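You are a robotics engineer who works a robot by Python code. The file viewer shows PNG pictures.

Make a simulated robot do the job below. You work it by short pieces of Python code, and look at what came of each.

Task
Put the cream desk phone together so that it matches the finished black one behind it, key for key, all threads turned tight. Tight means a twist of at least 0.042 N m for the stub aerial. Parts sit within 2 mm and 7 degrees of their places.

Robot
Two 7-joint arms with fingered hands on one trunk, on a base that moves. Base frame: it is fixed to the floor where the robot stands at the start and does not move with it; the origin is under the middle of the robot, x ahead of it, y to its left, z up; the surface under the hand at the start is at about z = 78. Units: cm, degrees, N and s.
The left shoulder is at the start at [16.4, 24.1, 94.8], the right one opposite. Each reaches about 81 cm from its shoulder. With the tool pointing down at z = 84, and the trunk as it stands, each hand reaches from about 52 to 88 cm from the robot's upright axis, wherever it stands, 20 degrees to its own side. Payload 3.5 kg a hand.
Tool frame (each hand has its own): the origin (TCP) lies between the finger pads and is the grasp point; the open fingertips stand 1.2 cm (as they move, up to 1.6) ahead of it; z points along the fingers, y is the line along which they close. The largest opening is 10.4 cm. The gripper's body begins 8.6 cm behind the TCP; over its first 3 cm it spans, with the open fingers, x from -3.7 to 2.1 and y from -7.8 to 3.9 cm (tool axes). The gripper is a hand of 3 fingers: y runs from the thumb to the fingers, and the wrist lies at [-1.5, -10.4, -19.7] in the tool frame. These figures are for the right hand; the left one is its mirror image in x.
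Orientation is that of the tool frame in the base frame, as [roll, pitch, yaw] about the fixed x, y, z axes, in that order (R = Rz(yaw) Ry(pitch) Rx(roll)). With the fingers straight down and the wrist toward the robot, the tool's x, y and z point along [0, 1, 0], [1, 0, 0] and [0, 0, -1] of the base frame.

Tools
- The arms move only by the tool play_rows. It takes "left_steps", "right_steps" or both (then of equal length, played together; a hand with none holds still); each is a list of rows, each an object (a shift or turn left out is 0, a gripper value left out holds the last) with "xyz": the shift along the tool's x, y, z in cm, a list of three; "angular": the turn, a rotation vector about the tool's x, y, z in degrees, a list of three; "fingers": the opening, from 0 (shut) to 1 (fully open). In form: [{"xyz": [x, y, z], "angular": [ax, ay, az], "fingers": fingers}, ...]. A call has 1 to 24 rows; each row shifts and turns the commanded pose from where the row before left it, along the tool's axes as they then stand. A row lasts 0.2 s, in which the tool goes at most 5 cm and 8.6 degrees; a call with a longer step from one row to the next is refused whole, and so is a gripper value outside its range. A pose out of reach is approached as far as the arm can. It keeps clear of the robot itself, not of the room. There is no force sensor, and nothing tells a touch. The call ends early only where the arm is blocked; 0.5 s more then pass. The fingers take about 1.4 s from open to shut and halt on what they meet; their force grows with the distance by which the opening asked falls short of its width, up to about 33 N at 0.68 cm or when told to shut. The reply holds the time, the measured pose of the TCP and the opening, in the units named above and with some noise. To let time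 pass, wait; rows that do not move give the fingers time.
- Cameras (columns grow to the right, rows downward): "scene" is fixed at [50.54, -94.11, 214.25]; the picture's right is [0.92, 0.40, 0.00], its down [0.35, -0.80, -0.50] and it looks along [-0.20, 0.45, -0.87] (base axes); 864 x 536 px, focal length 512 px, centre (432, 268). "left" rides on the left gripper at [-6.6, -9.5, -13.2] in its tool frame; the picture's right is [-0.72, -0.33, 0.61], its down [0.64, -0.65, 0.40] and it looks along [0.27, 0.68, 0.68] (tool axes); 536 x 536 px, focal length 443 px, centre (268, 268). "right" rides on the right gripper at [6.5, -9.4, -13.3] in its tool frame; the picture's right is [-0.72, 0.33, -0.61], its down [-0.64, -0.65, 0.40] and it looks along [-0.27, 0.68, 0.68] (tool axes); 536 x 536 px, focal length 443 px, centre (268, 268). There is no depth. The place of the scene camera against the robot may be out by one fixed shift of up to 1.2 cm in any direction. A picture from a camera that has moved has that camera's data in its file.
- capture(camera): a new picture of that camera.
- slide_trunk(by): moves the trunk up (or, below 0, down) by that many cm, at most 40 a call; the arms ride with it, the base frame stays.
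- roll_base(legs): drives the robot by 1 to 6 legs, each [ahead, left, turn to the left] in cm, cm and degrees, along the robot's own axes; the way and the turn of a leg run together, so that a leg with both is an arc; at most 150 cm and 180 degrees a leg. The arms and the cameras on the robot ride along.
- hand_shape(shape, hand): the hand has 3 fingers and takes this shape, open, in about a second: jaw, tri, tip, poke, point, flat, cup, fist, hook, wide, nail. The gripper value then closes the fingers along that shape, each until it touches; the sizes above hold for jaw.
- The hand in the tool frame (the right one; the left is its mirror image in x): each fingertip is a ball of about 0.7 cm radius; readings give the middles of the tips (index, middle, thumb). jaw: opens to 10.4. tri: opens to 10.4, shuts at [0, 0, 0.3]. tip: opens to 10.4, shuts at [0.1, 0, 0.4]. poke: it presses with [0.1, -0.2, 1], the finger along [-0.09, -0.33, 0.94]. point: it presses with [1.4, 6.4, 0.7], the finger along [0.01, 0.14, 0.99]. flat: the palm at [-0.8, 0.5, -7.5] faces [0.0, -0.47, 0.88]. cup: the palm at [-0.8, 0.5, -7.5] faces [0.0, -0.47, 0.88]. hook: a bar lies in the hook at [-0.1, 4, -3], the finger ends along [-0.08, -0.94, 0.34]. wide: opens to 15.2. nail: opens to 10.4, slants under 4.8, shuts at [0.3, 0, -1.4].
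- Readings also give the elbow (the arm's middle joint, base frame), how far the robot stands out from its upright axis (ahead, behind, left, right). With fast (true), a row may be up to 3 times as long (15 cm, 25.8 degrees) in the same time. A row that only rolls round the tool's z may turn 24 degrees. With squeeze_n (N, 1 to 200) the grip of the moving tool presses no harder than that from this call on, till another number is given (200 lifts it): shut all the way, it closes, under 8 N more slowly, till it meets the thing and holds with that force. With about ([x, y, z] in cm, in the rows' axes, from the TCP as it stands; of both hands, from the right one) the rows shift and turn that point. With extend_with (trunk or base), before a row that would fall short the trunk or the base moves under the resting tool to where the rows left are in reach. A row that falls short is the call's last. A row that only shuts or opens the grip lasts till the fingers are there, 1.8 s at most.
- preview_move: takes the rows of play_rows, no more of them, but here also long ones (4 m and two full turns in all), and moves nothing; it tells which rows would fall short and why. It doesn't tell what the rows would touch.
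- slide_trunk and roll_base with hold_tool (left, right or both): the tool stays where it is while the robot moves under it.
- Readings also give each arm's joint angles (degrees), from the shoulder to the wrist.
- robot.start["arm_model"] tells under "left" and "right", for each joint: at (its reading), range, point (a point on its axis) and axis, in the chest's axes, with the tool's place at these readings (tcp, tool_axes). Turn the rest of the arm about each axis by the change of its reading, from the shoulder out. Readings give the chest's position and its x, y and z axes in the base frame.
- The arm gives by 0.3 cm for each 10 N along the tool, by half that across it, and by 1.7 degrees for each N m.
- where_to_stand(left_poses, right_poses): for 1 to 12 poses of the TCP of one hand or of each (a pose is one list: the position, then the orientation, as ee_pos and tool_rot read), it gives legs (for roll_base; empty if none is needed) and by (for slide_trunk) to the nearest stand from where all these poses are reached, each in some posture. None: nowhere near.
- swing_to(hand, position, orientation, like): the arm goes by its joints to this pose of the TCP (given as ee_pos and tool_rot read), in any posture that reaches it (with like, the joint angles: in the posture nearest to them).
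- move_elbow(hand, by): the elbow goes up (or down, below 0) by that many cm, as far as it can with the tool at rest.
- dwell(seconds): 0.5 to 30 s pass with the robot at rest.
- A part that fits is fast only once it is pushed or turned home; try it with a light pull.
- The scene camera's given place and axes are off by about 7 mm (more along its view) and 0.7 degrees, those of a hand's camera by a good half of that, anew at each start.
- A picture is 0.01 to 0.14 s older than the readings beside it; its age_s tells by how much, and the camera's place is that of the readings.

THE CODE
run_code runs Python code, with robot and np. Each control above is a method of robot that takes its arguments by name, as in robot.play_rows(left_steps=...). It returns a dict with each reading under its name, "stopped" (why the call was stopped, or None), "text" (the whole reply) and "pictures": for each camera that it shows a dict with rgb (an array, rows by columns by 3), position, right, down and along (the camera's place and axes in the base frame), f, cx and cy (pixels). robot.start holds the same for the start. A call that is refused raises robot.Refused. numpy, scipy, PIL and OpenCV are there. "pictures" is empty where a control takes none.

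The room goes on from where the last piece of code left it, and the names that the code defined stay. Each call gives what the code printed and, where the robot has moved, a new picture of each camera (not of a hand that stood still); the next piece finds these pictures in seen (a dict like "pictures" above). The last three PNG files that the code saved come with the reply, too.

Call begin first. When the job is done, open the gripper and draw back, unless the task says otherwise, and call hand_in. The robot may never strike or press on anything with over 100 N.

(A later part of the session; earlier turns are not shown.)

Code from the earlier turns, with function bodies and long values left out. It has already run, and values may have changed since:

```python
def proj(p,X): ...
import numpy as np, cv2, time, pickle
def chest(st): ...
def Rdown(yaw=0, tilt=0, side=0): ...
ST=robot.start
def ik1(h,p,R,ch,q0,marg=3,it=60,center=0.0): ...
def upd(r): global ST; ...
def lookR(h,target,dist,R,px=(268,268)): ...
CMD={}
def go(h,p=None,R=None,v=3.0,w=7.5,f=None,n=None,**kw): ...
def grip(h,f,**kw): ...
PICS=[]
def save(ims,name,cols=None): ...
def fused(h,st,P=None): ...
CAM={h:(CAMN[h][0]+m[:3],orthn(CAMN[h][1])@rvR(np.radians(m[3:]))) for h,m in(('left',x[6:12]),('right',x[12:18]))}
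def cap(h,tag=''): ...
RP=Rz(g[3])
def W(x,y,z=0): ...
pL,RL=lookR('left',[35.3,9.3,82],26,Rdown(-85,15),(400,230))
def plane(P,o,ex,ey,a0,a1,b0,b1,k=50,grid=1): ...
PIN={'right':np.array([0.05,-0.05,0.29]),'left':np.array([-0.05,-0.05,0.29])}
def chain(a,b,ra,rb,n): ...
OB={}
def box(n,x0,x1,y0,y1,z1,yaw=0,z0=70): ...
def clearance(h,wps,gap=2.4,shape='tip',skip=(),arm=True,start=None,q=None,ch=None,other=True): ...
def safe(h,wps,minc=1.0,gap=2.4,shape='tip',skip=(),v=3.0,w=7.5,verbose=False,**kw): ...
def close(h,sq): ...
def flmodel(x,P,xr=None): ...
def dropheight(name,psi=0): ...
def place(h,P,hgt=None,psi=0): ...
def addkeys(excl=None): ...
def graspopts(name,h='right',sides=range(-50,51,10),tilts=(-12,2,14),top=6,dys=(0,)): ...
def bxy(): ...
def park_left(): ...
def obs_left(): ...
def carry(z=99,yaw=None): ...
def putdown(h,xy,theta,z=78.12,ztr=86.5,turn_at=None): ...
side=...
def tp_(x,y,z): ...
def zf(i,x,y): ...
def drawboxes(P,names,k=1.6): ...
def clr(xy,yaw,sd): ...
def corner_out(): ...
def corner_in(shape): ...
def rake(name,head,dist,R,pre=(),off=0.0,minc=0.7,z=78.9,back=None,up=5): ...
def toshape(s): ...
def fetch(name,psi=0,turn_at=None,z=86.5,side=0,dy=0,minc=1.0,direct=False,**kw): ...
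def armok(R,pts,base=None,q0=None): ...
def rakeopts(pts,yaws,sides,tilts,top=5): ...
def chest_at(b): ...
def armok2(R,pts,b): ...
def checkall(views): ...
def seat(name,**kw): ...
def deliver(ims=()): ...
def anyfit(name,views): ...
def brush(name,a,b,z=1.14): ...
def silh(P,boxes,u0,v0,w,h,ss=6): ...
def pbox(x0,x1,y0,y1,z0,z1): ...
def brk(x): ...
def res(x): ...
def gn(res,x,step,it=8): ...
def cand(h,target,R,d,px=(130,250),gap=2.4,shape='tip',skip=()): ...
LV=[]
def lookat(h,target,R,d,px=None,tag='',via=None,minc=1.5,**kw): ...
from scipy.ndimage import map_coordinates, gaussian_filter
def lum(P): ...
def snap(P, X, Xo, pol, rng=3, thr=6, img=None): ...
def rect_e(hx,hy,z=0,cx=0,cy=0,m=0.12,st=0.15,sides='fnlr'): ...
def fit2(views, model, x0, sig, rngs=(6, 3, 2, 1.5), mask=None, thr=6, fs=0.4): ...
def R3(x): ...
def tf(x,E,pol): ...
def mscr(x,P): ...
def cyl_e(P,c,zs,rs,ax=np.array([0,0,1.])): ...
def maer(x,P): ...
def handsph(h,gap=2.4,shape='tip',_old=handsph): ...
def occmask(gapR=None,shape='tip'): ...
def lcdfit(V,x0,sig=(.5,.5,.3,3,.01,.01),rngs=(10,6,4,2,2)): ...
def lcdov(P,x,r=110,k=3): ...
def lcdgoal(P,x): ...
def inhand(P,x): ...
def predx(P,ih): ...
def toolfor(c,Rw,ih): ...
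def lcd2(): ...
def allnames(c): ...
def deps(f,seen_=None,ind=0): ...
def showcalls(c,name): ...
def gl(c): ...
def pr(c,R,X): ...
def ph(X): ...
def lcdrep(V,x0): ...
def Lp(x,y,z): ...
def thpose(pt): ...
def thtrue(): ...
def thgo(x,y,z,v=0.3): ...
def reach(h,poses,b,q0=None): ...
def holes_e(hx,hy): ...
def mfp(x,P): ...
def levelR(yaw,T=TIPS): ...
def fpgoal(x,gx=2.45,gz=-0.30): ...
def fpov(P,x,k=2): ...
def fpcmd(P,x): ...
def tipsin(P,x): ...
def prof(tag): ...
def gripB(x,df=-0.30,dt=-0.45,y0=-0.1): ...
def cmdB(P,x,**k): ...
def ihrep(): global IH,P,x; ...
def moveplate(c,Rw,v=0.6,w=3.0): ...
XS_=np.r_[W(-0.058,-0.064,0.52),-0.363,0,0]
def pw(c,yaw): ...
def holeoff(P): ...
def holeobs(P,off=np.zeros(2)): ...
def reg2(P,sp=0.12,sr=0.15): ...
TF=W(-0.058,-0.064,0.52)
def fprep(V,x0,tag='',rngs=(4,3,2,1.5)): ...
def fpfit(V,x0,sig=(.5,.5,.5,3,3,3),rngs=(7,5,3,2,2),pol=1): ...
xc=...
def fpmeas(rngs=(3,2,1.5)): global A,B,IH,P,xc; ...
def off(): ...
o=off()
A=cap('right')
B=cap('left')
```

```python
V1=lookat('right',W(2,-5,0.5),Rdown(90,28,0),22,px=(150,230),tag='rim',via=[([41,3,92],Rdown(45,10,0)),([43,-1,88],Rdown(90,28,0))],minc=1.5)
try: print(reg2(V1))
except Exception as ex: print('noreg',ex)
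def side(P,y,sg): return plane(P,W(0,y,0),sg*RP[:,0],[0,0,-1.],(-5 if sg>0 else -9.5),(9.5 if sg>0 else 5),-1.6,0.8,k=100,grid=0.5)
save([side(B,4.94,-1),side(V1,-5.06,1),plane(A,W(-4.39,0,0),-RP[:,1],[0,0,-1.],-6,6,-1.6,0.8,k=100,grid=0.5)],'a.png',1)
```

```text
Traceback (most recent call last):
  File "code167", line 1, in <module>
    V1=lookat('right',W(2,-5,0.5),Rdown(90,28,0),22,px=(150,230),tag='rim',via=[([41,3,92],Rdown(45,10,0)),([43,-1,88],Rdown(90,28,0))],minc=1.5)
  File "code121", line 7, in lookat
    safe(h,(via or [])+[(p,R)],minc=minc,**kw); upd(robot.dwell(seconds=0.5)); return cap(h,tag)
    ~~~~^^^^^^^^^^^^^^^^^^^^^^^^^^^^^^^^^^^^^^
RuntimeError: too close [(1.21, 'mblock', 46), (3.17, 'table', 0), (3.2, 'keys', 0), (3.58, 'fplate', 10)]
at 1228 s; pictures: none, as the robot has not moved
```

```python
V1=lookat('right',W(2.5,-5,0.5),Rdown(90,20,0),22,px=(150,230),tag='rim',via=[([41,3,92],Rdown(45,10,0)),([43.5,-1,88],Rdown(90,20,0))],minc=1.8)
try: print(reg2(V1))
except Exception as ex: print('noreg',ex)
def side(P,y,sg): return plane(P,W(0,y,0),sg*RP[:,0],[0,0,-1.],(-5 if sg>0 else -9.5),(9.5 if sg>0 else 5),-1.6,0.8,k=100,grid=0.5)
save([side(B,4.94,-1),side(V1,-5.06,1),plane(A,W(-4.39,0,0),-RP[:,1],[0,0,-1.],-6,6,-1.6,0.8,k=100,grid=0.5)],'a.png',1)
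```

```text
(4, [-0.05, -0.04, 0.22, 0.13, -0.04, 0.07], 2.96)
at 1232 s; pictures: scene, right, a.png
```

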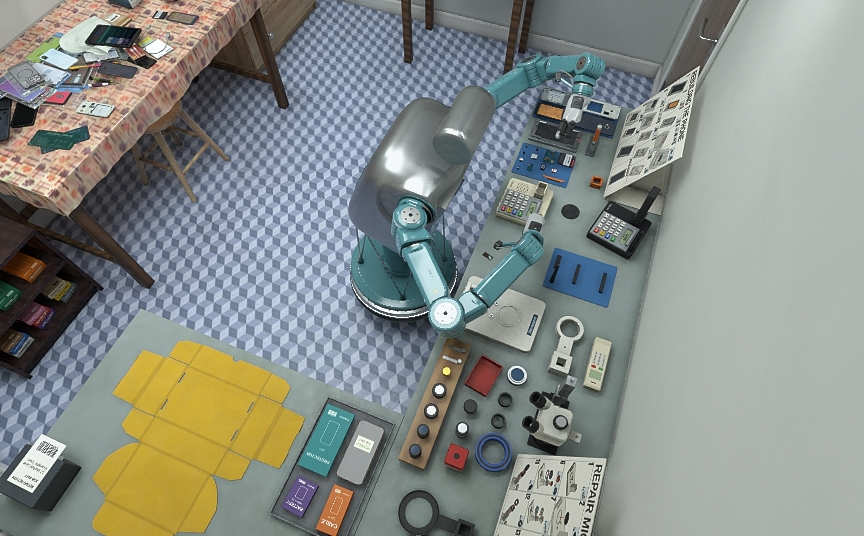

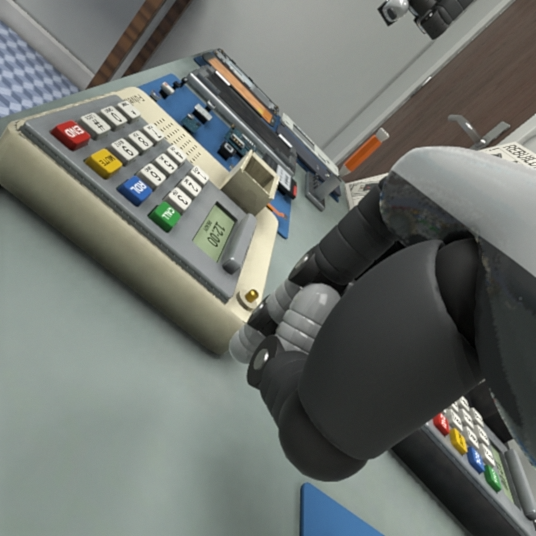

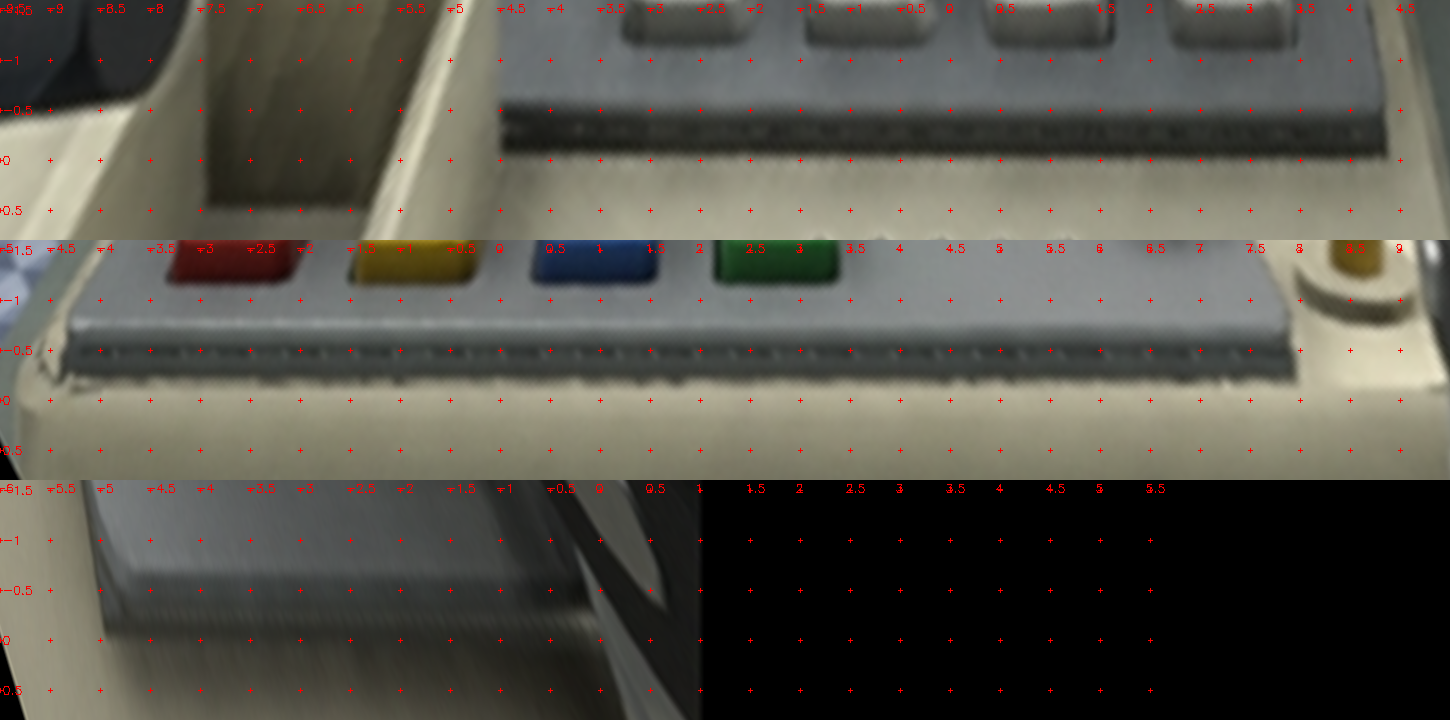

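```python
RK=Rdown(-0.36,15,0); IT=np.array([0.2,0.37,0.43])
def pk(x,y,h,R=RK): return W(x,y,0.52+0.7+h)-R@IT
safe('right',[([43,0,90],Rdown(70,15,0)),([41,6,89],Rdown(20,15,0)),(pk(4.2,-0.06,3),RK),(pk(4.2,-0.06,1.0),RK)],minc=0.3,gap=0.5,verbose=True)
safe('left',[(pL+[1,5,1.5],RL)],verbose=True)
def tipnow(R=RK):
    global A,B
    upd(robot.dwell(seconds=0.5)); A=cap('right'); B=cap('left'); 
    try: ra=reg2(A)
    except Exception as ex: ra=None
    rb=reg2(B); tp,tR=A['tool']; t=np.array(ST['right_fingertips'][0]); q=ph(tp+tR@t)-[0,0,1.22]; c=ph(CMD['right'][0]+CMD['right'][1]@IT)-[0,0,1.22]
    print('reg',ra,rb[0],rb[2],'tip',q.round(2),'cmd',c.round(2),t); return q-c
bias=tipnow(); B0=B
save([cv2.resize(B['rgb'][75:375,260:],None,fx=3,fy=3,interpolation=cv2.INTER_CUBIC)],'a.png')
```

```text
clear [(0.25, 'keys', 0), (0.75, 'fplate', 0), (1.25, 'phone', 0), (1.68, 'ridge', 10)]
Traceback (most recent call last):
  File "code169", line 3, in <module>
    safe('right',[([43,0,90],Rdown(70,15,0)),([41,6,89],Rdown(20,15,0)),(pk(4.2,-0.06,3),RK),(pk(4.2,-0.06,1.0),RK)],minc=0.3,gap=0.5,verbose=True)
    ~~~~^^^^^^^^^^^^^^^^^^^^^^^^^^^^^^^^^^^^^^^^^^^^^^^^^^^^^^^^^^^^^^^^^^^^^^^^^^^^^^^^^^^^^^^^^^^^^^^^^^^^^^^^^^^^^^^^^^^^^^^^^^^^^^^^^^^^^^^^^^^
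RuntimeError: too close [(0.25, 'keys', 0), (0.75, 'fplate', 0), (1.25, 'phone', 0), (1.68, 'ridge', 10)]
at 1232 s; pictures: none, as the robot has not moved
```

```python
def handsph(h,gap=2.4,shape='tip',_o=handsph):
    if shape!='poke': return _o(h,gap,shape)
    B_=_o('right',2.4,'tip'); B_=B_[B_[:,2]<-8.2]
    S=np.vstack([chain([.2,.37,.43],[.25,1.2,-.35],.7,.75,3),chain([.25,1.2,-.35],[.5,2.9,-2.5],.75,.8,4),chain([.5,2.9,-2.5],[.9,3,-7.6],.8,.95,6),
      chain([1.2,.25,-3.84],[1.0,-1.6,-2.9],.8,.9,3),chain([1.0,-1.6,-2.9],[.8,-4.1,-5.0],.9,1.3,5),chain([.8,-4.1,-5.0],[.9,-3.3,-7.2],1.3,1.7,3),chain([.9,-3.3,-7.2],[.9,-2.4,-9],1.7,1.8,3),
      chain([-.9,-.3,-4.1],[-.9,.6,-2.9],.75,.75,3),chain([-.9,.6,-2.9],[-1,3.2,-3.2],.75,.8,4),chain([-1,3.2,-3.2],[-1.3,3.1,-7.6],.8,1,5),B_])
    if h=='left': S[:,0]*=-1
    return S
safe('right',[([43,0,90],Rdown(70,15,0)),([41,6,89],Rdown(20,15,0)),(pk(4.2,-0.06,3),RK),(pk(4.2,-0.06,1.0),RK)],minc=0.3,shape='poke',verbose=True)
safe('left',[(pL+[1,5,1.5],RL)],verbose=True)
def tipnow(R=RK):
    global A,B
    upd(robot.dwell(seconds=0.5)); A=cap('right'); B=cap('left'); 
    try: ra=reg2(A)
    except Exception as ex: ra=None
    rb=reg2(B); tp,tR=A['tool']; t=np.array(ST['right_fingertips'][0]); q=ph(tp+tR@t)-[0,0,1.22]; c=ph(CMD['right'][0]+CMD['right'][1]@IT)-[0,0,1.22]
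    print('reg',ra,rb[0],rb[2],'tip',q.round(2),'cmd',c.round(2),t); return q-c
bias=tipnow(); B0=B
save([cv2.resize(B['rgb'][75:375,260:],None,fx=3,fy=3,interpolation=cv2.INTER_CUBIC)],'a.png')
```

```text
clear [(0.54, 'keys', 0), (1.0, 'fplate', 0), (1.5, 'phone', 0), (1.95, 'ridge', 1)]
clear [(4.85, 'cradle', 10), (7.33, 'phone', 10), (8.72, 'otherarm', 14), (9.37, 'table', 42)]
reg (10, [0.1, -0.02, 0.04, -0.03, -0.03, 0.13], 0.04) 45 0.07 tip [ 3.99 -0.14  0.93] cmd [ 4.2  -0.06  1.  ] [ 0.21 -0.01  0.35]
at 1237 s; pictures: scene, right, left, a.png
```

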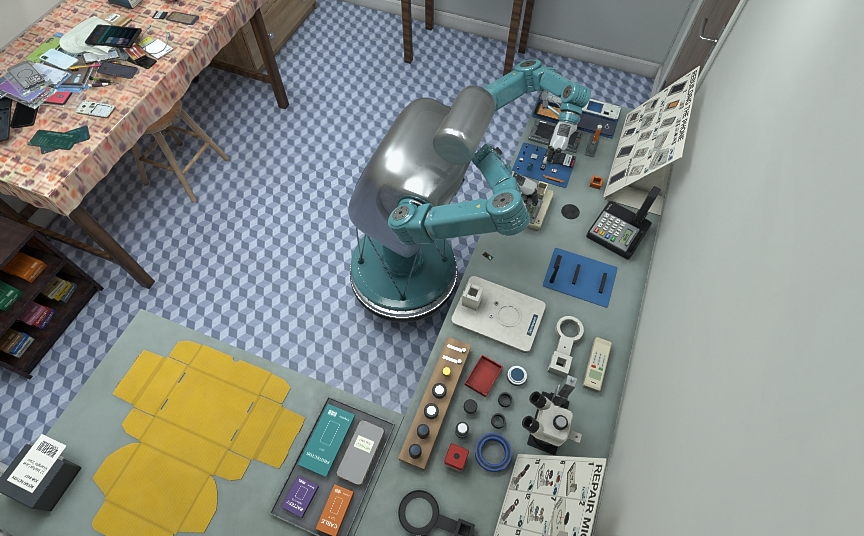

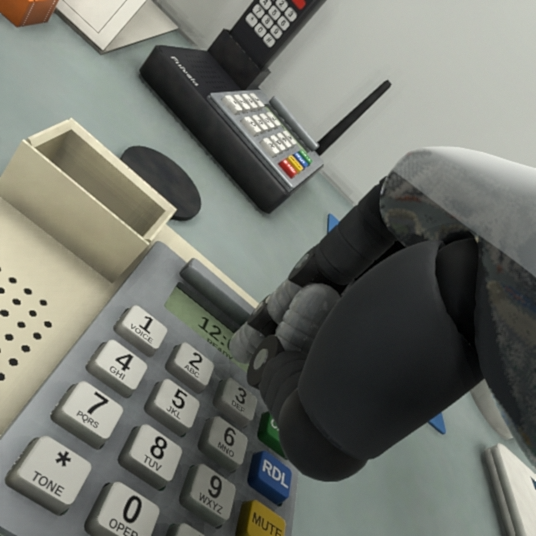

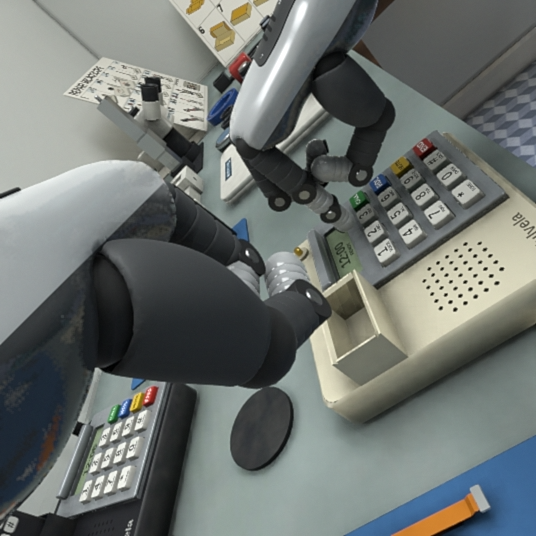

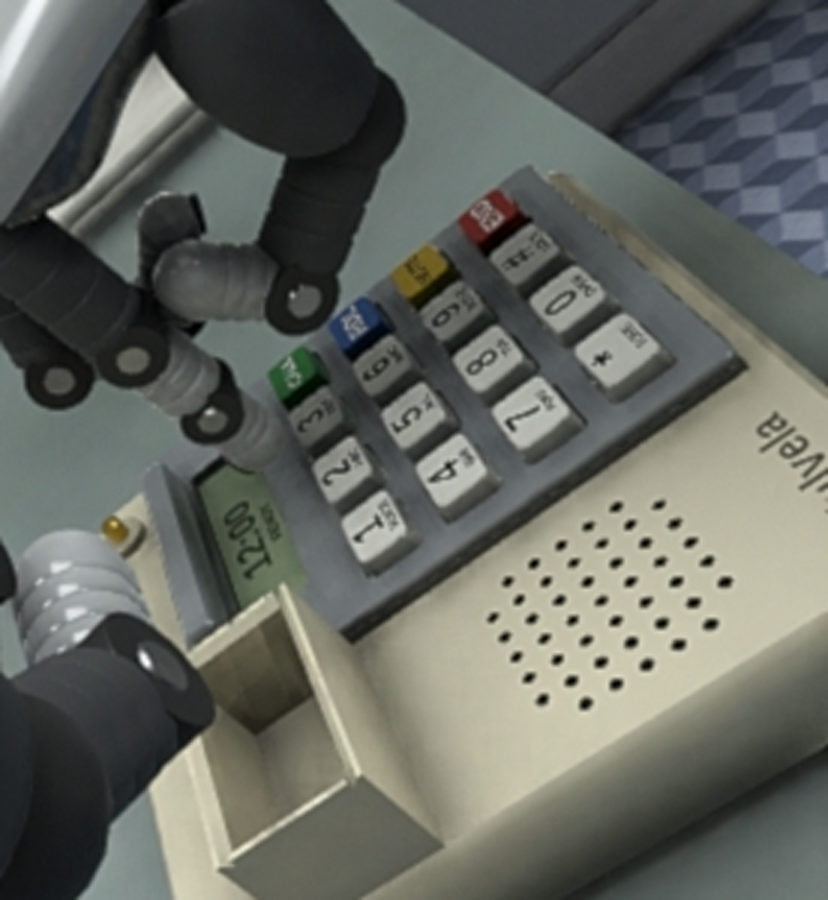

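```python
def dzmeas(Pa,Pb,spots):
    out=[]
    for (x_,y_,z_,r_) in spots:
        X=W(x_,y_,z_); gx,gy=np.meshgrid(np.linspace(-r_,r_,25),np.linspace(-r_,r_,25)); Q=X+gx.reshape(-1,1)*RP[:,0]+gy.reshape(-1,1)*RP[:,1]
        ua=proj(Pa,Q); Ia=map_coordinates(lum(Pa),[ua[:,1]-.5,ua[:,0]-.5],order=1); best=[]
        ds=np.arange(-0.25,0.251,0.005)
        for d in ds:
            ub=proj(Pb,Q+[0,0,d]); Ib=map_coordinates(lum(Pb),[ub[:,1]-.5,ub[:,0]-.5],order=1); best.append(np.corrcoef(Ia,Ib)[0,1])
        out.append((round(float(ds[np.argmax(best)]),3),round(float(np.max(best)),2)))
    return out
SP=[(-3.6,4.9,0.2,0.5),(0,4.9,0.2,0.5),(3.7,4.9,0.2,0.5),(5.6,-3.2,0.5,0.6),(7.2,-3.4,1.3,0.5),(-3.9,-5,0.5,0.4),(7,-5,0.5,0.4)]
def pkgo(x_,y_,h,v=0.2): go('right',pk(*(np.array([x_,y_,h])-bias)),RK,v=v)
pkgo(4.28,-0.06,0.3,0.3); b=tipnow(); bias=0.5*(bias+b); print(dzmeas(B0,B,SP))
for h in(-0.1,-0.4,-0.7,-1.0):
    pkgo(4.28,-0.06,h); tipnow(); print(h,dzmeas(B0,B,SP),(fused('right',ST)[0]-CMD['right'][0]).round(2))
save([cv2.resize(B['rgb'][75:375,260:],None,fx=3,fy=3,interpolation=cv2.INTER_CUBIC)],'a.png')
pkgo(4.28,-0.06,1.0,0.4); tipnow(); print(dzmeas(B0,B,SP))
```

```text
reg (11, [0.07, 0.01, -0.01, -0.05, 0.08, 0.05], 0.07) 45 0.07 tip [ 4.3  -0.05  0.31] cmd [4.49 0.02 0.37] [ 0.21 -0.01  0.35]
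[(0.0, 1.0), (0.0, 1.0), (0.0, 1.0), (0.015, 0.45), (0.0, 0.98), (0.0, 1.0), (0.0, 0.93)]
reg (12, [0.07, -0.03, -0.0, -0.04, 0.05, 0.05], 0.06) 45 0.07 tip [ 4.33 -0.05 -0.09] cmd [ 4.48  0.01 -0.04] [ 0.21 -0.01  0.35]
-0.1 [(0.0, 1.0), (0.0, 1.0), (0.0, 1.0), (0.25, 0.54), (0.0, 0.97), (0.0, 1.0), (-0.01, 0.87)] [ 0.19 -0.01 -0.04]
reg (14, [0.06, -0.09, -0.02, -0.04, 0.04, 0.06], 0.05) 45 0.07 tip [ 4.29 -0.02 -0.11] cmd [ 4.48  0.01 -0.34] [0.24 0.04 0.23]
-0.4 [(0.0, 1.0), (0.0, 1.0), (0.0, 1.0), (0.095, 0.65), (0.005, 0.97), (0.005, 1.0), (-0.005, 0.84)] [ 0.14 -0.    0.19]
reg (14, [0.05, -0.04, 0.04, -0.02, 0.04, -0.06], 0.05) 45 0.07 tip [ 4.32 -0.03 -0.19] cmd [ 4.48  0.01 -0.64] [0.24 0.04 0.23]
-0.7 [(0.015, 1.0), (0.02, 1.0), (0.015, 1.0), (0.05, 0.67), (0.01, 0.96), (0.01, 1.0), (0.01, 0.76)] [0.2  0.   0.26]
reg (14, [0.03, -0.05, 0.04, -0.05, 0.03, 0.01], 0.05) 45 0.07 tip [ 4.3  -0.01 -0.25] cmd [ 4.48  0.01 -0.94] [0.24 0.04 0.23]
-1.0 [(0.015, 1.0), (0.015, 1.0), (0.015, 1.0), (0.035, 0.69), (0.015, 0.95), (0.01, 1.0), (0.035, 0.81)] [0.18 0.02 0.51]
reg (8, [0.07, -0.0, 0.06, 0.02, 0.01, 0.0], 0.06) 45 0.07 tip [ 4.25 -0.05  1.26] cmd [4.48 0.01 1.06] [0.24 0.04 0.23]
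[(0.015, 1.0), (0.015, 1.0), (0.015, 1.0), (0.02, 0.72), (0.015, 0.99), (0.01, 1.0), (-0.1, 0.67)]
at 1245 s; pictures: scene, a.png
```

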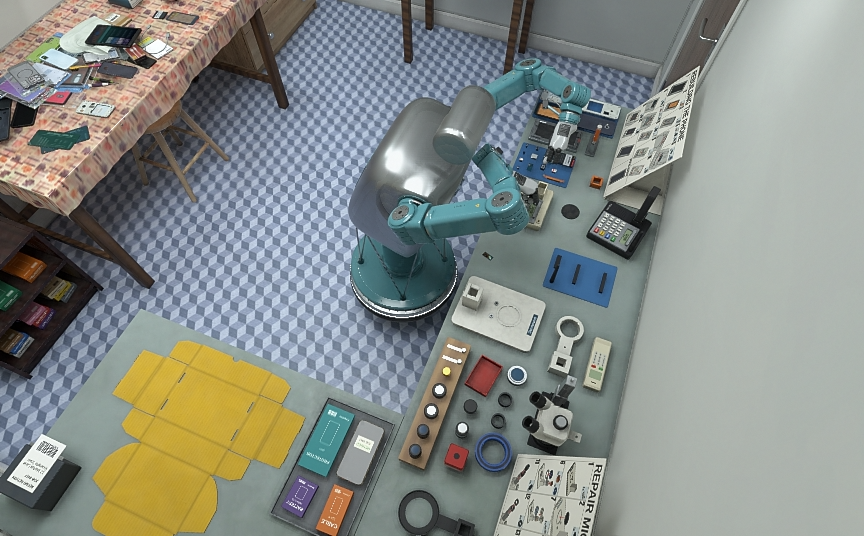

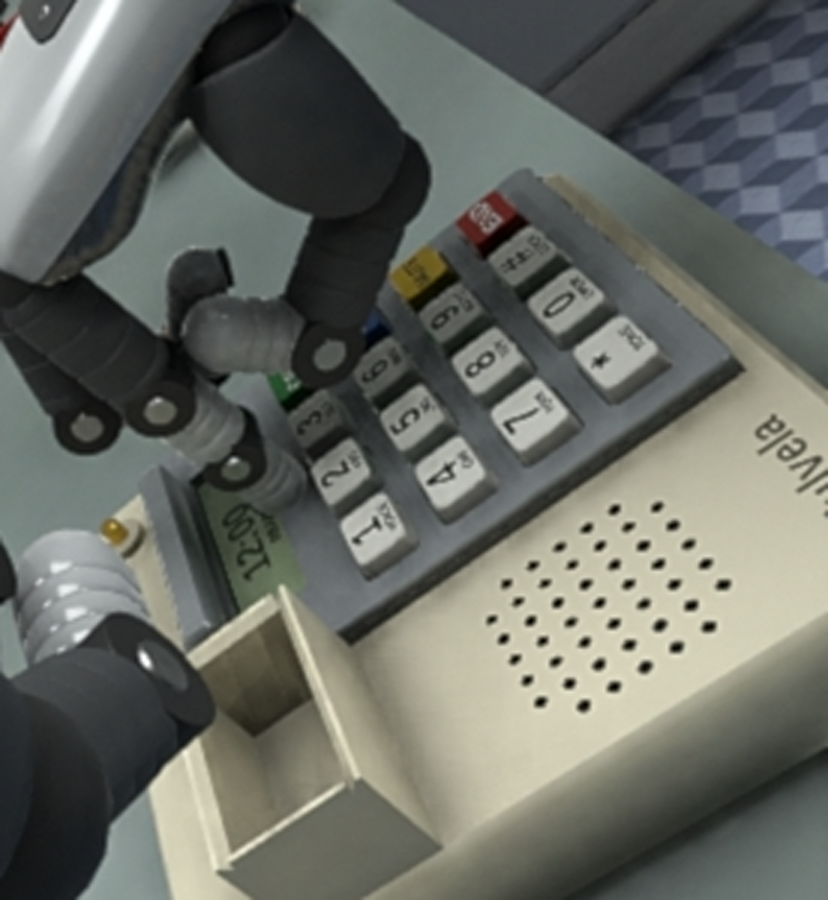

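```python
pkgo(4.28,-0.06,3.5,0.8)
upd(robot.hand_shape(shape='tip',hand='right')); grip('right',0.16,squeeze_n=2.5); upd(robot.dwell(seconds=0.5)); print(ST['right_fingertips'])
RR_=Rdown(-0.36,3,0); bz=np.array([0.19,-0.02,-0.0])
def rp(x_,y_,z_): return W(x_,y_,z_)-RR_@PIN['right']-bz
safe('right',[(rp(7.19,-0.06,4),RR_),(rp(7.19,-0.06,2.4),RR_)],gap=1.6,minc=0.2,verbose=True)
def tips3():
    global A,B
    upd(robot.dwell(seconds=0.5)); A=cap('right'); B=cap('left'); rb=reg2(B)
    try: ra=reg2(A)
    except Exception: ra=None
    tp,tR=A['tool']; T=ph(np.array(ST['right_fingertips'])@tR.T+tp); print('reg',ra,'idx',T[0].round(2),'th',T[2].round(2),'pin',ph(tp+tR@PIN['right']).round(2)); return tp-CMD['right'][0]
bz=tips3()
go('right',rp(7.19,-0.06,1.25),RR_,v=0.3); b=tips3()
d=W(7.19,-0.06,1.22)-(A['tool'][0]+A['tool'][1]@PIN['right']); print(d)
if np.abs(d).max()>0.07: go('right',CMD['right'][0]+d,RR_,v=0.2); tips3()
B1=B
close('right',2.5); tips3(); print(dzmeas(B1,B,SP))
save([cv2.resize(B['rgb'][125:325,260:460],None,fx=4,fy=4,interpolation=cv2.INTER_CUBIC),cv2.resize(A['rgb'][230:430,150:350],None,fx=4,fy=4,interpolation=cv2.INTER_CUBIC)],'a.png',2)
```

```text
[[0.01, 1.49, 0.35], [-0.87, -0.31, -4.68], [0.02, -1.72, 0.35]]
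clear [(0.73, 'ridge', 10), (1.07, 'fplate', 0), (1.32, 'keys', 0), (1.57, 'phone', 0)]
code162:7: RuntimeWarning: Mean of empty slice.
  s=map_coordinates(L,[uv[k,1]+dv-.5,uv[k,0]+du-.5],order=1).mean()
reg None idx [ 8.71 -0.29  2.45] th [ 5.51 -0.29  2.29] pin [ 7.17 -0.26  2.43]
reg None idx [ 8.66 -0.05  1.2 ] th [ 5.46 -0.05  1.04] pin [ 7.12 -0.02  1.18]
[ 0.066 -0.045  0.04 ]
  close [(1.1, 0.42, 2.0), (1.6, 0.42, 2.0)]
reg None idx [8.05 0.02 1.09] th [ 6.04 -0.12  1.15] pin [ 7.16 -0.02  1.19]
[(0.0, 1.0), (0.0, 1.0), (0.0, 1.0), (0.25, -0.54), (0.01, 0.76), (-0.005, 1.0), (0.02, -0.07)]
at 1256 s; pictures: scene, right, a.png
```

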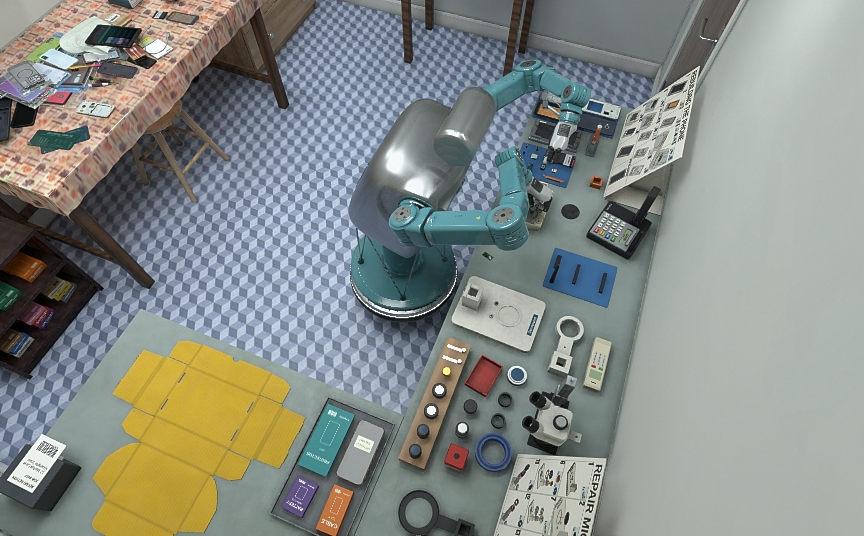

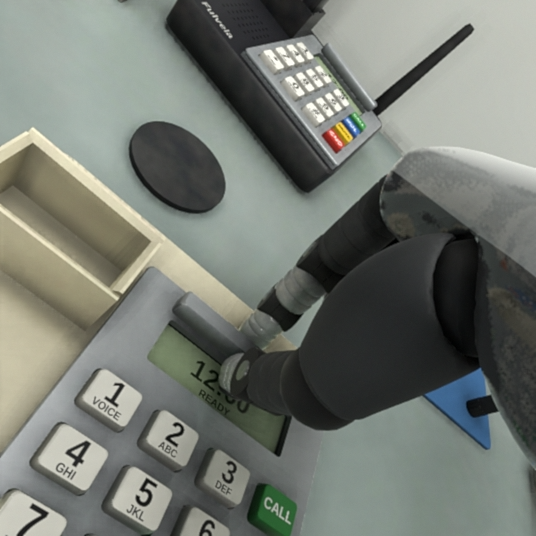

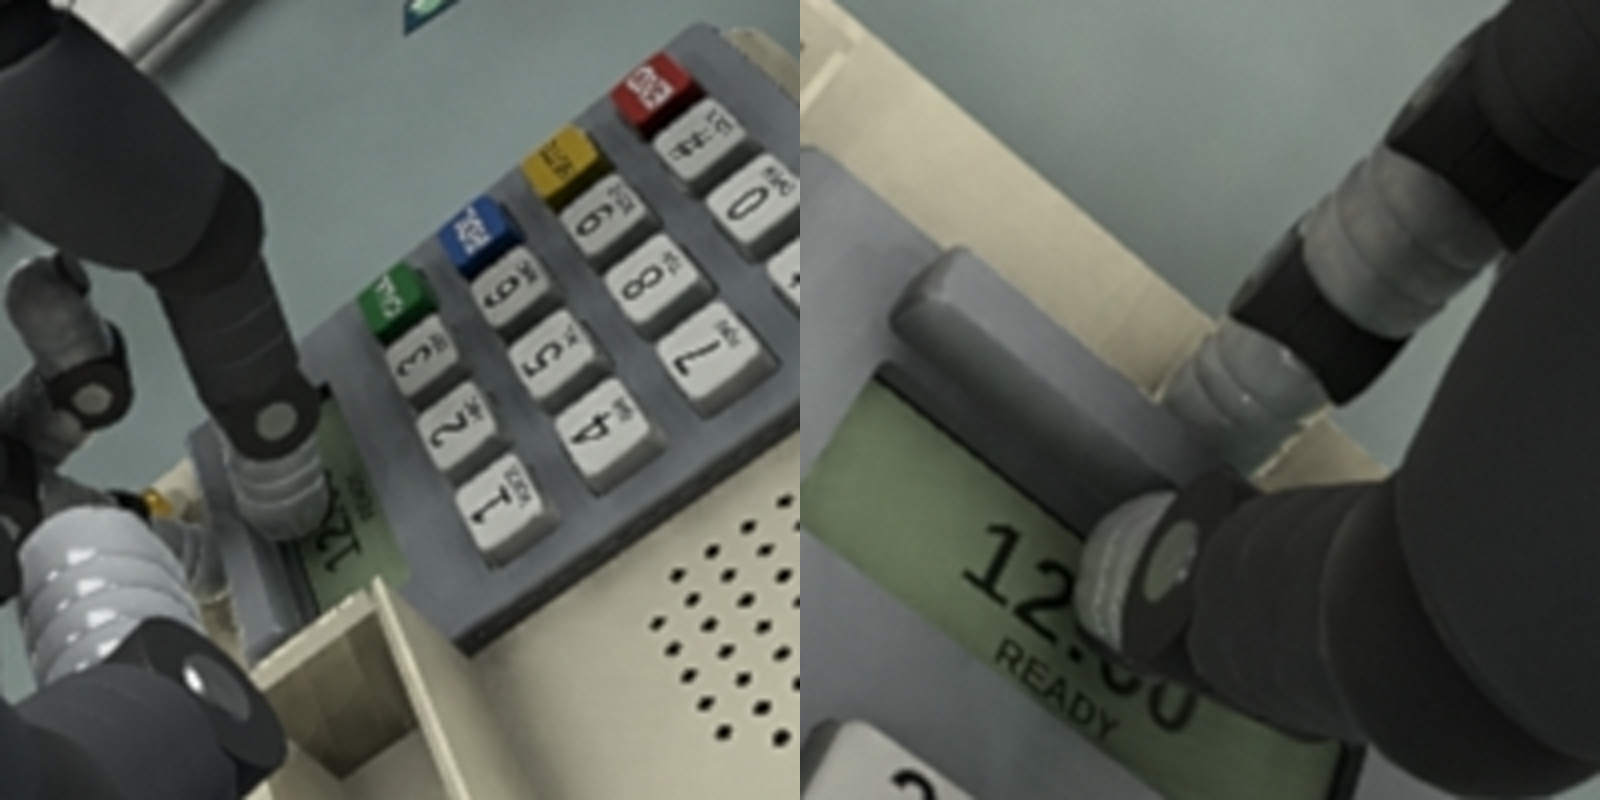

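```python
B1=B; c0=CMD['right'][0].copy()
for dz in(0.2,0.35):
    go('right',c0+[0,0,dz],RR_,v=0.1); tips3(); print(dz,ST['right_finger_gap'],dzmeas(B1,B,SP[:3]+SP[5:6]+[(7.0,2.6,1.2,0.5)]),(np.array(B['position'])-B1['position']).round(3))
save([cv2.resize(B['rgb'][125:325,260:460],None,fx=4,fy=4,interpolation=cv2.INTER_CUBIC),cv2.resize(A['rgb'][230:430,150:350],None,fx=4,fy=4,interpolation=cv2.INTER_CUBIC)],'a.png',2)
```

```text
reg None idx [ 8.12 -0.04  1.14] th [ 6.12 -0.17  1.21] pin [ 7.23 -0.08  1.25]
0.2 0.41 [(0.0, 1.0), (0.0, 1.0), (0.0, 1.0), (-0.005, 1.0), (0.005, 1.0)] [-0.015 -0.     0.01 ]
reg None idx [8.08 0.01 1.34] th [ 6.08 -0.13  1.41] pin [ 7.2  -0.03  1.45]
0.35 0.41 [(0.0, 1.0), (0.0, 1.0), (0.0, 1.0), (-0.01, 1.0), (0.005, 1.0)] [-0.02  -0.006  0.009]
at 1258 s; pictures: scene, a.png
```

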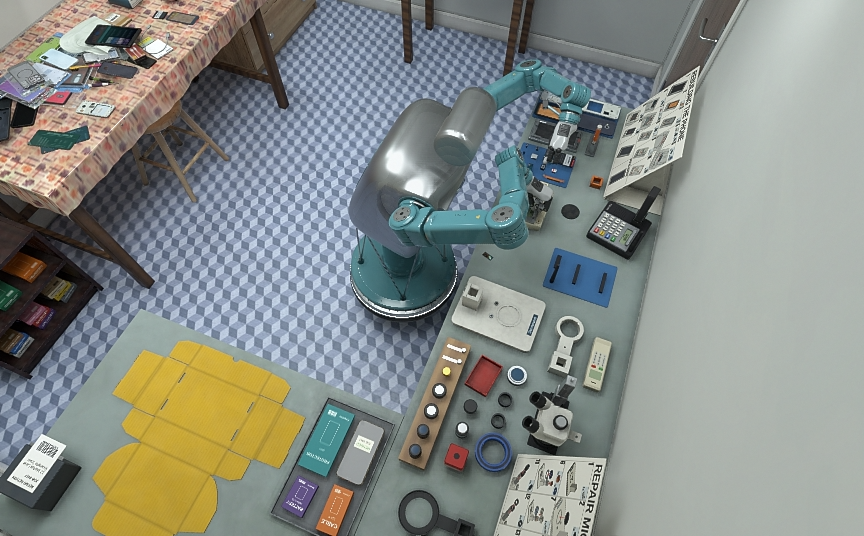

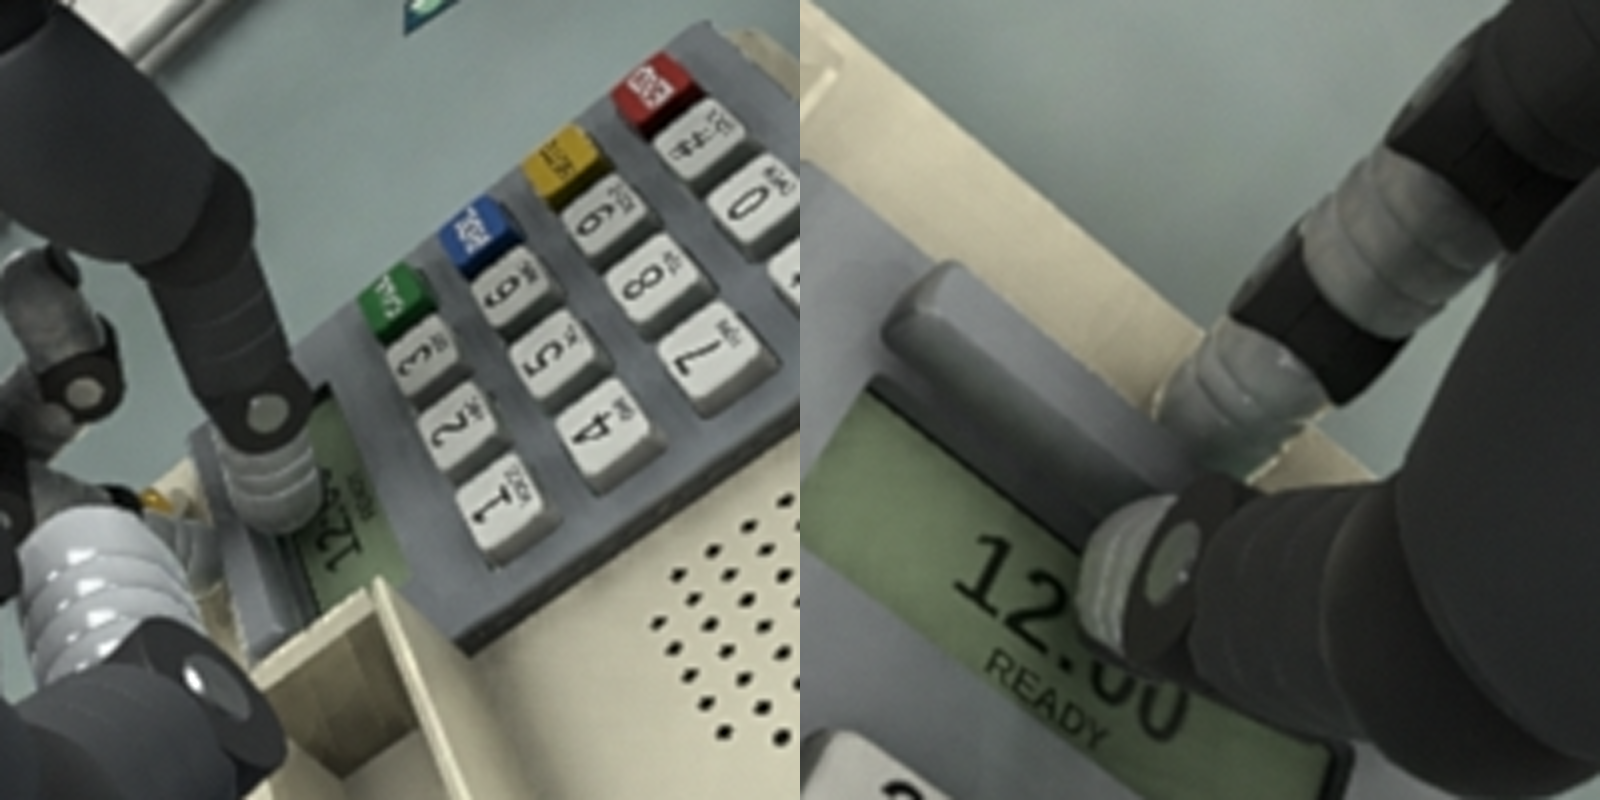

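```python
grip('right',0.16); go('right',CMD['right'][0]+[0,0,7],v=1.0)
upd(robot.hand_shape(shape='tri',hand='right'))
for f in(0.3,0.2,0.14,0.10,0.07):
    grip('right',f,squeeze_n=8); upd(robot.dwell(seconds=0.6)); print(f,ST['right_finger_gap'],ST['right_fingertips'])
ims=[]
S0=np.array([44.37,5.77,81.08])
for i in (1,8,12,17,3,14):
    P=PICS[i]; v=S0-np.array(P['position']); e=np.cross(v,[0,0,1.]); e/=np.linalg.norm(e)
    ims.append(plane(P,S0,e,[0,0,-1.],-1.2,1.2,-1.8,1.0,k=110,grid=0.5))
for i in (0,2,11,13,19,18):
    ims.append(plane(PICS[i],S0+[0,0,0.25],[0,-1.,0],[-1.,0,0],-1.2,1.2,-1.6,1.2,k=110,grid=0.5))
save(ims,'a.png',6)
```

```text
0.3 2.98 [[0.91, 2.26, 0.42], [-0.9, 2.19, 0.44], [0.01, -2.36, 0.4]]
0.2 2.03 [[0.95, 1.72, 0.37], [-0.87, 1.72, 0.32], [0.01, -1.87, 0.27]]
0.14 1.49 [[0.95, 1.43, 0.47], [-0.88, 1.43, 0.41], [0.02, -1.49, 0.29]]
0.1 1.21 [[0.91, 1.31, 0.38], [-0.87, 1.26, 0.32], [0.05, -1.34, 0.21]]
0.07 0.74 [[0.87, 1.06, 0.44], [-0.91, 1.06, 0.37], [0.03, -1.19, 0.3]]
at 1272 s; pictures: scene, right, a.png
```

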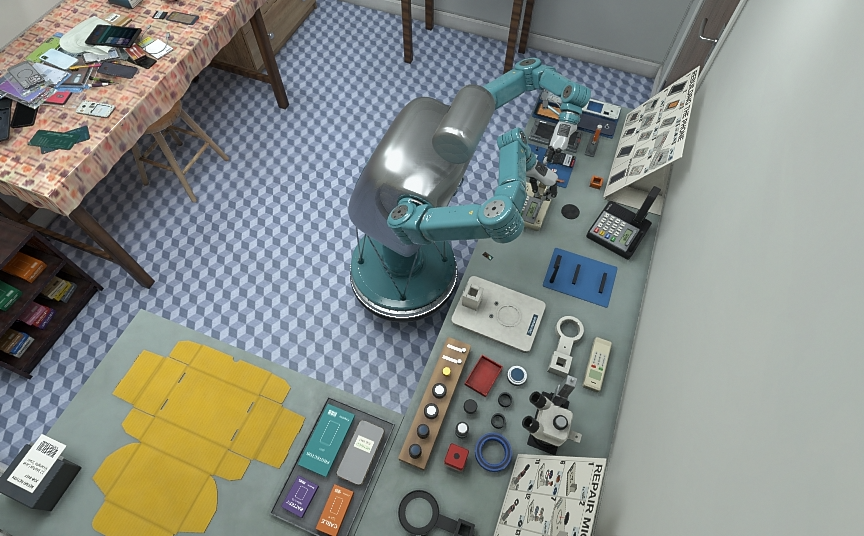

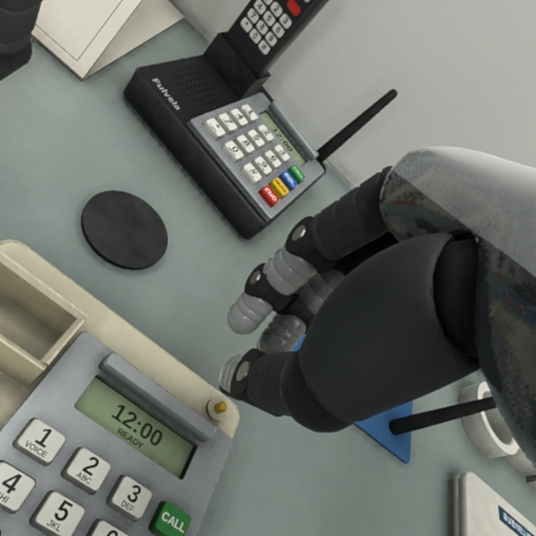

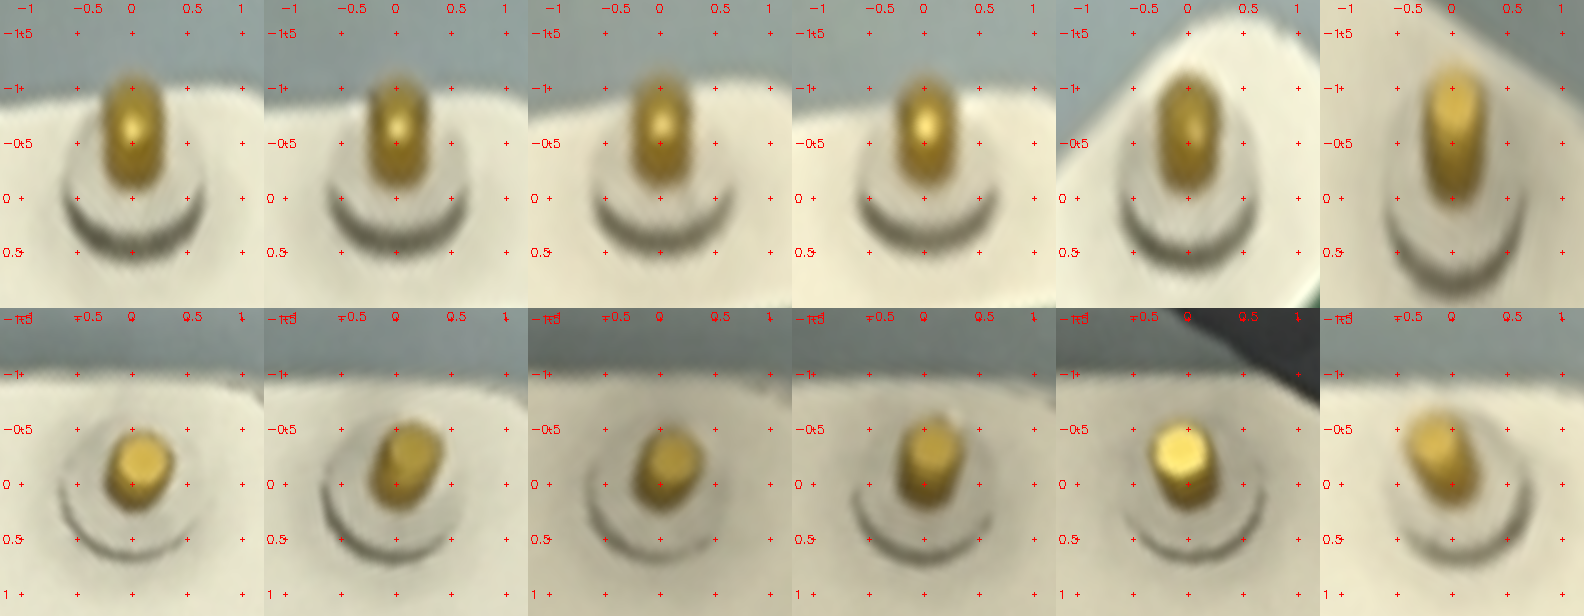

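```python
STUD=np.array([44.39,5.76,81.08])
ch0=chest(ST); bnow=np.array(ST['robot x, y, heading'][:2])
def yawrange(b,pt,q0):
    o=np.r_[np.array(b)-bnow,0]; e,q=ik1('right',pt-o,Rdown(20,0,0),ch0,np.array(q0),marg=6,it=200); out=[]
    for sg in(1,-1):
        qq=q.copy(); y=20
        while abs(y)<230:
            e,q2=ik1('right',pt-o,Rdown(y+sg*10,0,0),ch0,qq,marg=6,it=60)
            if np.max(e)>0.05: break
            y+=sg*10;qq=q2
        out.append(y)
    return out
for b in [(-5,4),(-10,4),(-14,6),(-18,8),(-21,12),(-14,14),(-10,16),(-14,22)]:
    print(b,yawrange(b,np.array([44.39,5.76,86.5]),ST['right_joint angles']),yawrange(b,np.array([54.52,-11.86,83.5]),ST['right_joint angles']))
```

```text
(-5, 4) [200, -90] [170, -120]
(-10, 4) [170, -80] [140, -110]
(-14, 6) [150, -80] [110, -100]
(-18, 8) [140, -80] [90, -90]
(-21, 12) [120, -90] [70, -80]
(-14, 14) [160, -110] [100, -110]
(-10, 16) [200, -120] [120, -120]
(-14, 22) [160, -120] [90, -120]
at 1272 s; pictures: none, as the robot has not moved
```

```python
def handsph(h,gap=2.4,shape='tip',_o=handsph):
    if shape!='tri': return _o(h,gap,shape)
    S=_o('right',gap,'tip'); B_=S[S[:,2]<-8.2]; yt=-(gap/2+0.82); yi=gap/2+0.72
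    S=np.vstack([chain([0,yt,.3],[.1,yt-1.0,-1.4],.8,.87,4),chain([.1,yt-1.0,-1.4],[.6,min(-3.9,yt-1.2),-5.0],.87,1.25,6),chain([.6,min(-3.9,yt-1.2),-5.0],[.9,-3.2,-7.2],1.25,1.7,4),chain([.9,-3.2,-7.2],[.9,-2.4,-9],1.7,1.8,3)]+
      [chain([sx*.9,yi,.4],[sx*.92,yi+.8,-.5],.7,.75,3) for sx in(1,-1)]+[chain([sx*.92,yi+.8,-.5],[sx*1.0,max(3.6,yi+1.6),-2.9],.75,.85,4) for sx in(1,-1)]+[chain([sx*1.0,max(3.6,yi+1.6),-2.9],[sx*1.1,3.1,-7.6],.85,1.0,6) for sx in(1,-1)]+[B_])
    if h=='left': S[:,0]*=-1
    return S
AL=9.82
def ar(z): return np.minimum(0.65,0.682-0.029*np.asarray(z))
def aax(x): a=np.array([np.tan(np.radians(x[3])),np.tan(np.radians(x[4])),1.]); return a/np.linalg.norm(a)
def arc_e(P,o,ax,r,sg,n=7,half=50):
    v=np.array(P['position'])-o; e1=v-(v@ax)*ax; e1/=np.linalg.norm(e1); e2=np.cross(ax,e1); t=np.radians(np.linspace(-half,half,n))[:,None]
    N=sg*(np.cos(t)*e1+np.sin(t)*e2); return o+r*N,N,np.cross(ax,N)
def maer2(x,P,bottom=True,top=True):
    ax=aax(x); zs_=np.linspace(0.35,9.4,20); E=[cyl_e(P,x[:3],zs_,ar(zs_),ax)+(1,)]
    if bottom: E.append(arc_e(P,x[:3],ax,0.63,1)+(1,))
    if top: E.append(arc_e(P,x[:3]+AL*ax,ax,0.31,-1,5,40)+(1,))
    return E
def aerfit(V,x0,sig=(.5,.5,.5,4,4),rngs=(7,5,3,2,2),**k):
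    return fit2(V,lambda x,P:maer2(x,P,**k),x0,sig,rngs=rngs,mask=occmask(shape='tri'),thr=8)
def aerov(P,x,r=110,k=3):
    u,v=proj(P,x[:3]+4.5*aax(x)); u0,v0=int(u)-r,int(v)-r
    im=cv2.resize(cv2.getRectSubPix(np.ascontiguousarray(P['rgb']),(2*r,2*r),(u0+r-.5,v0+r-.5)),None,fx=k,fy=k,interpolation=cv2.INTER_CUBIC)
    for X,N,T,pol in maer2(x,P):
        for q,ok_ in zip((proj(P,X)-[u0,v0])*k-.5,occmask(shape='tri')(P,X)): cv2.circle(im,(int(round(q[0])),int(round(q[1]))),1,(255,0,0) if ok_ else (0,120,255),-1)
    return im
xa,r,n=aerfit([LV[0],LV[1],LV[2]],[54.52,-11.86,78.35,0,0]); print(xa.round(3),r,n)
GA=np.array([0,0.2,0.35]); RA=Rdown(0,0,0)
grip('right',0.33)
def ap(pt,R): return np.array(pt)-R@GA
safe('right',[([47,0,93],RA),(ap([54.52,-11.86,92],RA),RA),(ap([54.52,-11.86,89.6],RA),RA)],gap=3.3,shape='tri',verbose=True,minc=0.6)
p,R=lookR('left',np.array([54.5,-11.9,83.5]),29,Rdown(-80,20,0),(410,200)); print(p,p+R@CAM['left'][0],clearance('left',[([48,18,92],Rdown(-80,20,0)),(p,R)]),reach('left',[(p,R)],bnow))
```

```text
[ 54.494 -11.785  78.408   0.066  -0.206] 0.14756179682057732 132
clear [(1.4, 'aerial2', 17), (6.88, 'ridge', 0), (7.01, 'aerial', 17), (7.12, 'keys', 0)]
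[60.413  0.973 88.897] [51.89  13.213 98.665] [(4.18, 'driver', 45), (5.25, 'cradle', 10), (6.18, 'black', 0), (7.69, 'phone', 0)] [0.0]
at 1275 s; pictures: scene, right
```

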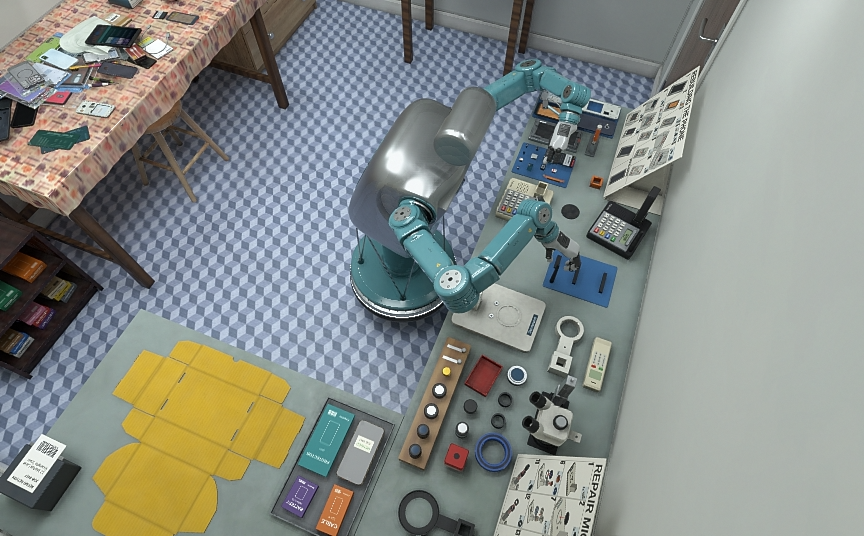

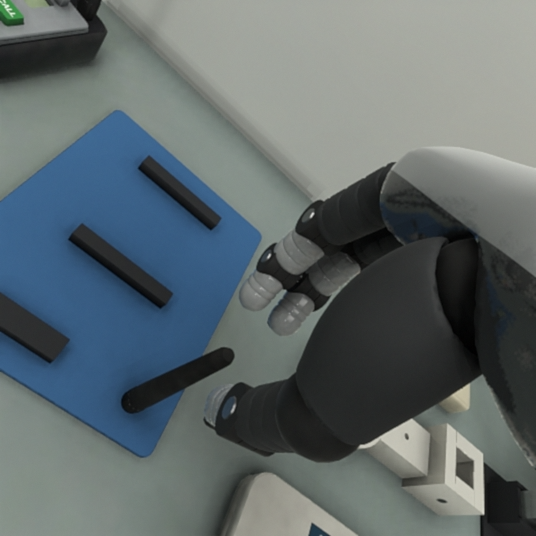

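```python
safe('left',[([44,22,94],RL),([52,12,93],Rdown(-80,20,0)),(p,R)],verbose=True,minc=2)
def aer2(x0,regL=False,**k):
    global A,B
    upd(robot.dwell(seconds=0.5)); A=cap('right'); B=cap('left')
    if regL: 
        rb=reg2(B)
    x,r,n=aerfit([A,B],x0,**k); tp,tR=A['tool']; ax=aax(x); g_=tp+tR@GA; s=(g_-x[:3])@ax; d=x[:3]+s*ax-g_
    print('aer',x.round(3),'rms %.2f n %d'%(r,n),'axis-grip',d.round(3),'h %.2f'%s,'bias',(tp-CMD['right'][0]).round(2)); return x,d
xa,d=aer2([54.5,-11.82,78.38,0,0],sig=(.5,.5,.5,.05,.05))
x1,r,n=aerfit([A],xa,sig=(.5,.5,.1,.05,.05)); print(x1.round(3),r,n)
x1,r,n=aerfit([B],xa,sig=(.5,.5,.1,.05,.05)); print(x1.round(3),r,n)
save([aerov(A,xa),aerov(B,xa)],'a.png',2)
```

```text
clear [(4.35, 'driver', 44), (6.04, 'cradle', 10), (6.65, 'black', 0), (8.16, 'blackhs', 34)]
aer [ 54.527 -11.867  78.4     0.033  -0.023] rms 0.19 n 103 axis-grip [-0.083  0.195  0.   ] h 11.17 bias [ 0.1  -0.21 -0.03]
[ 54.507 -11.858  78.437   0.029   0.004] 0.11621954204299993 52
[ 54.52  -11.781  78.449   0.023  -0.026] 0.16573904820144691 51
at 1279 s; pictures: scene, left, a.png
```

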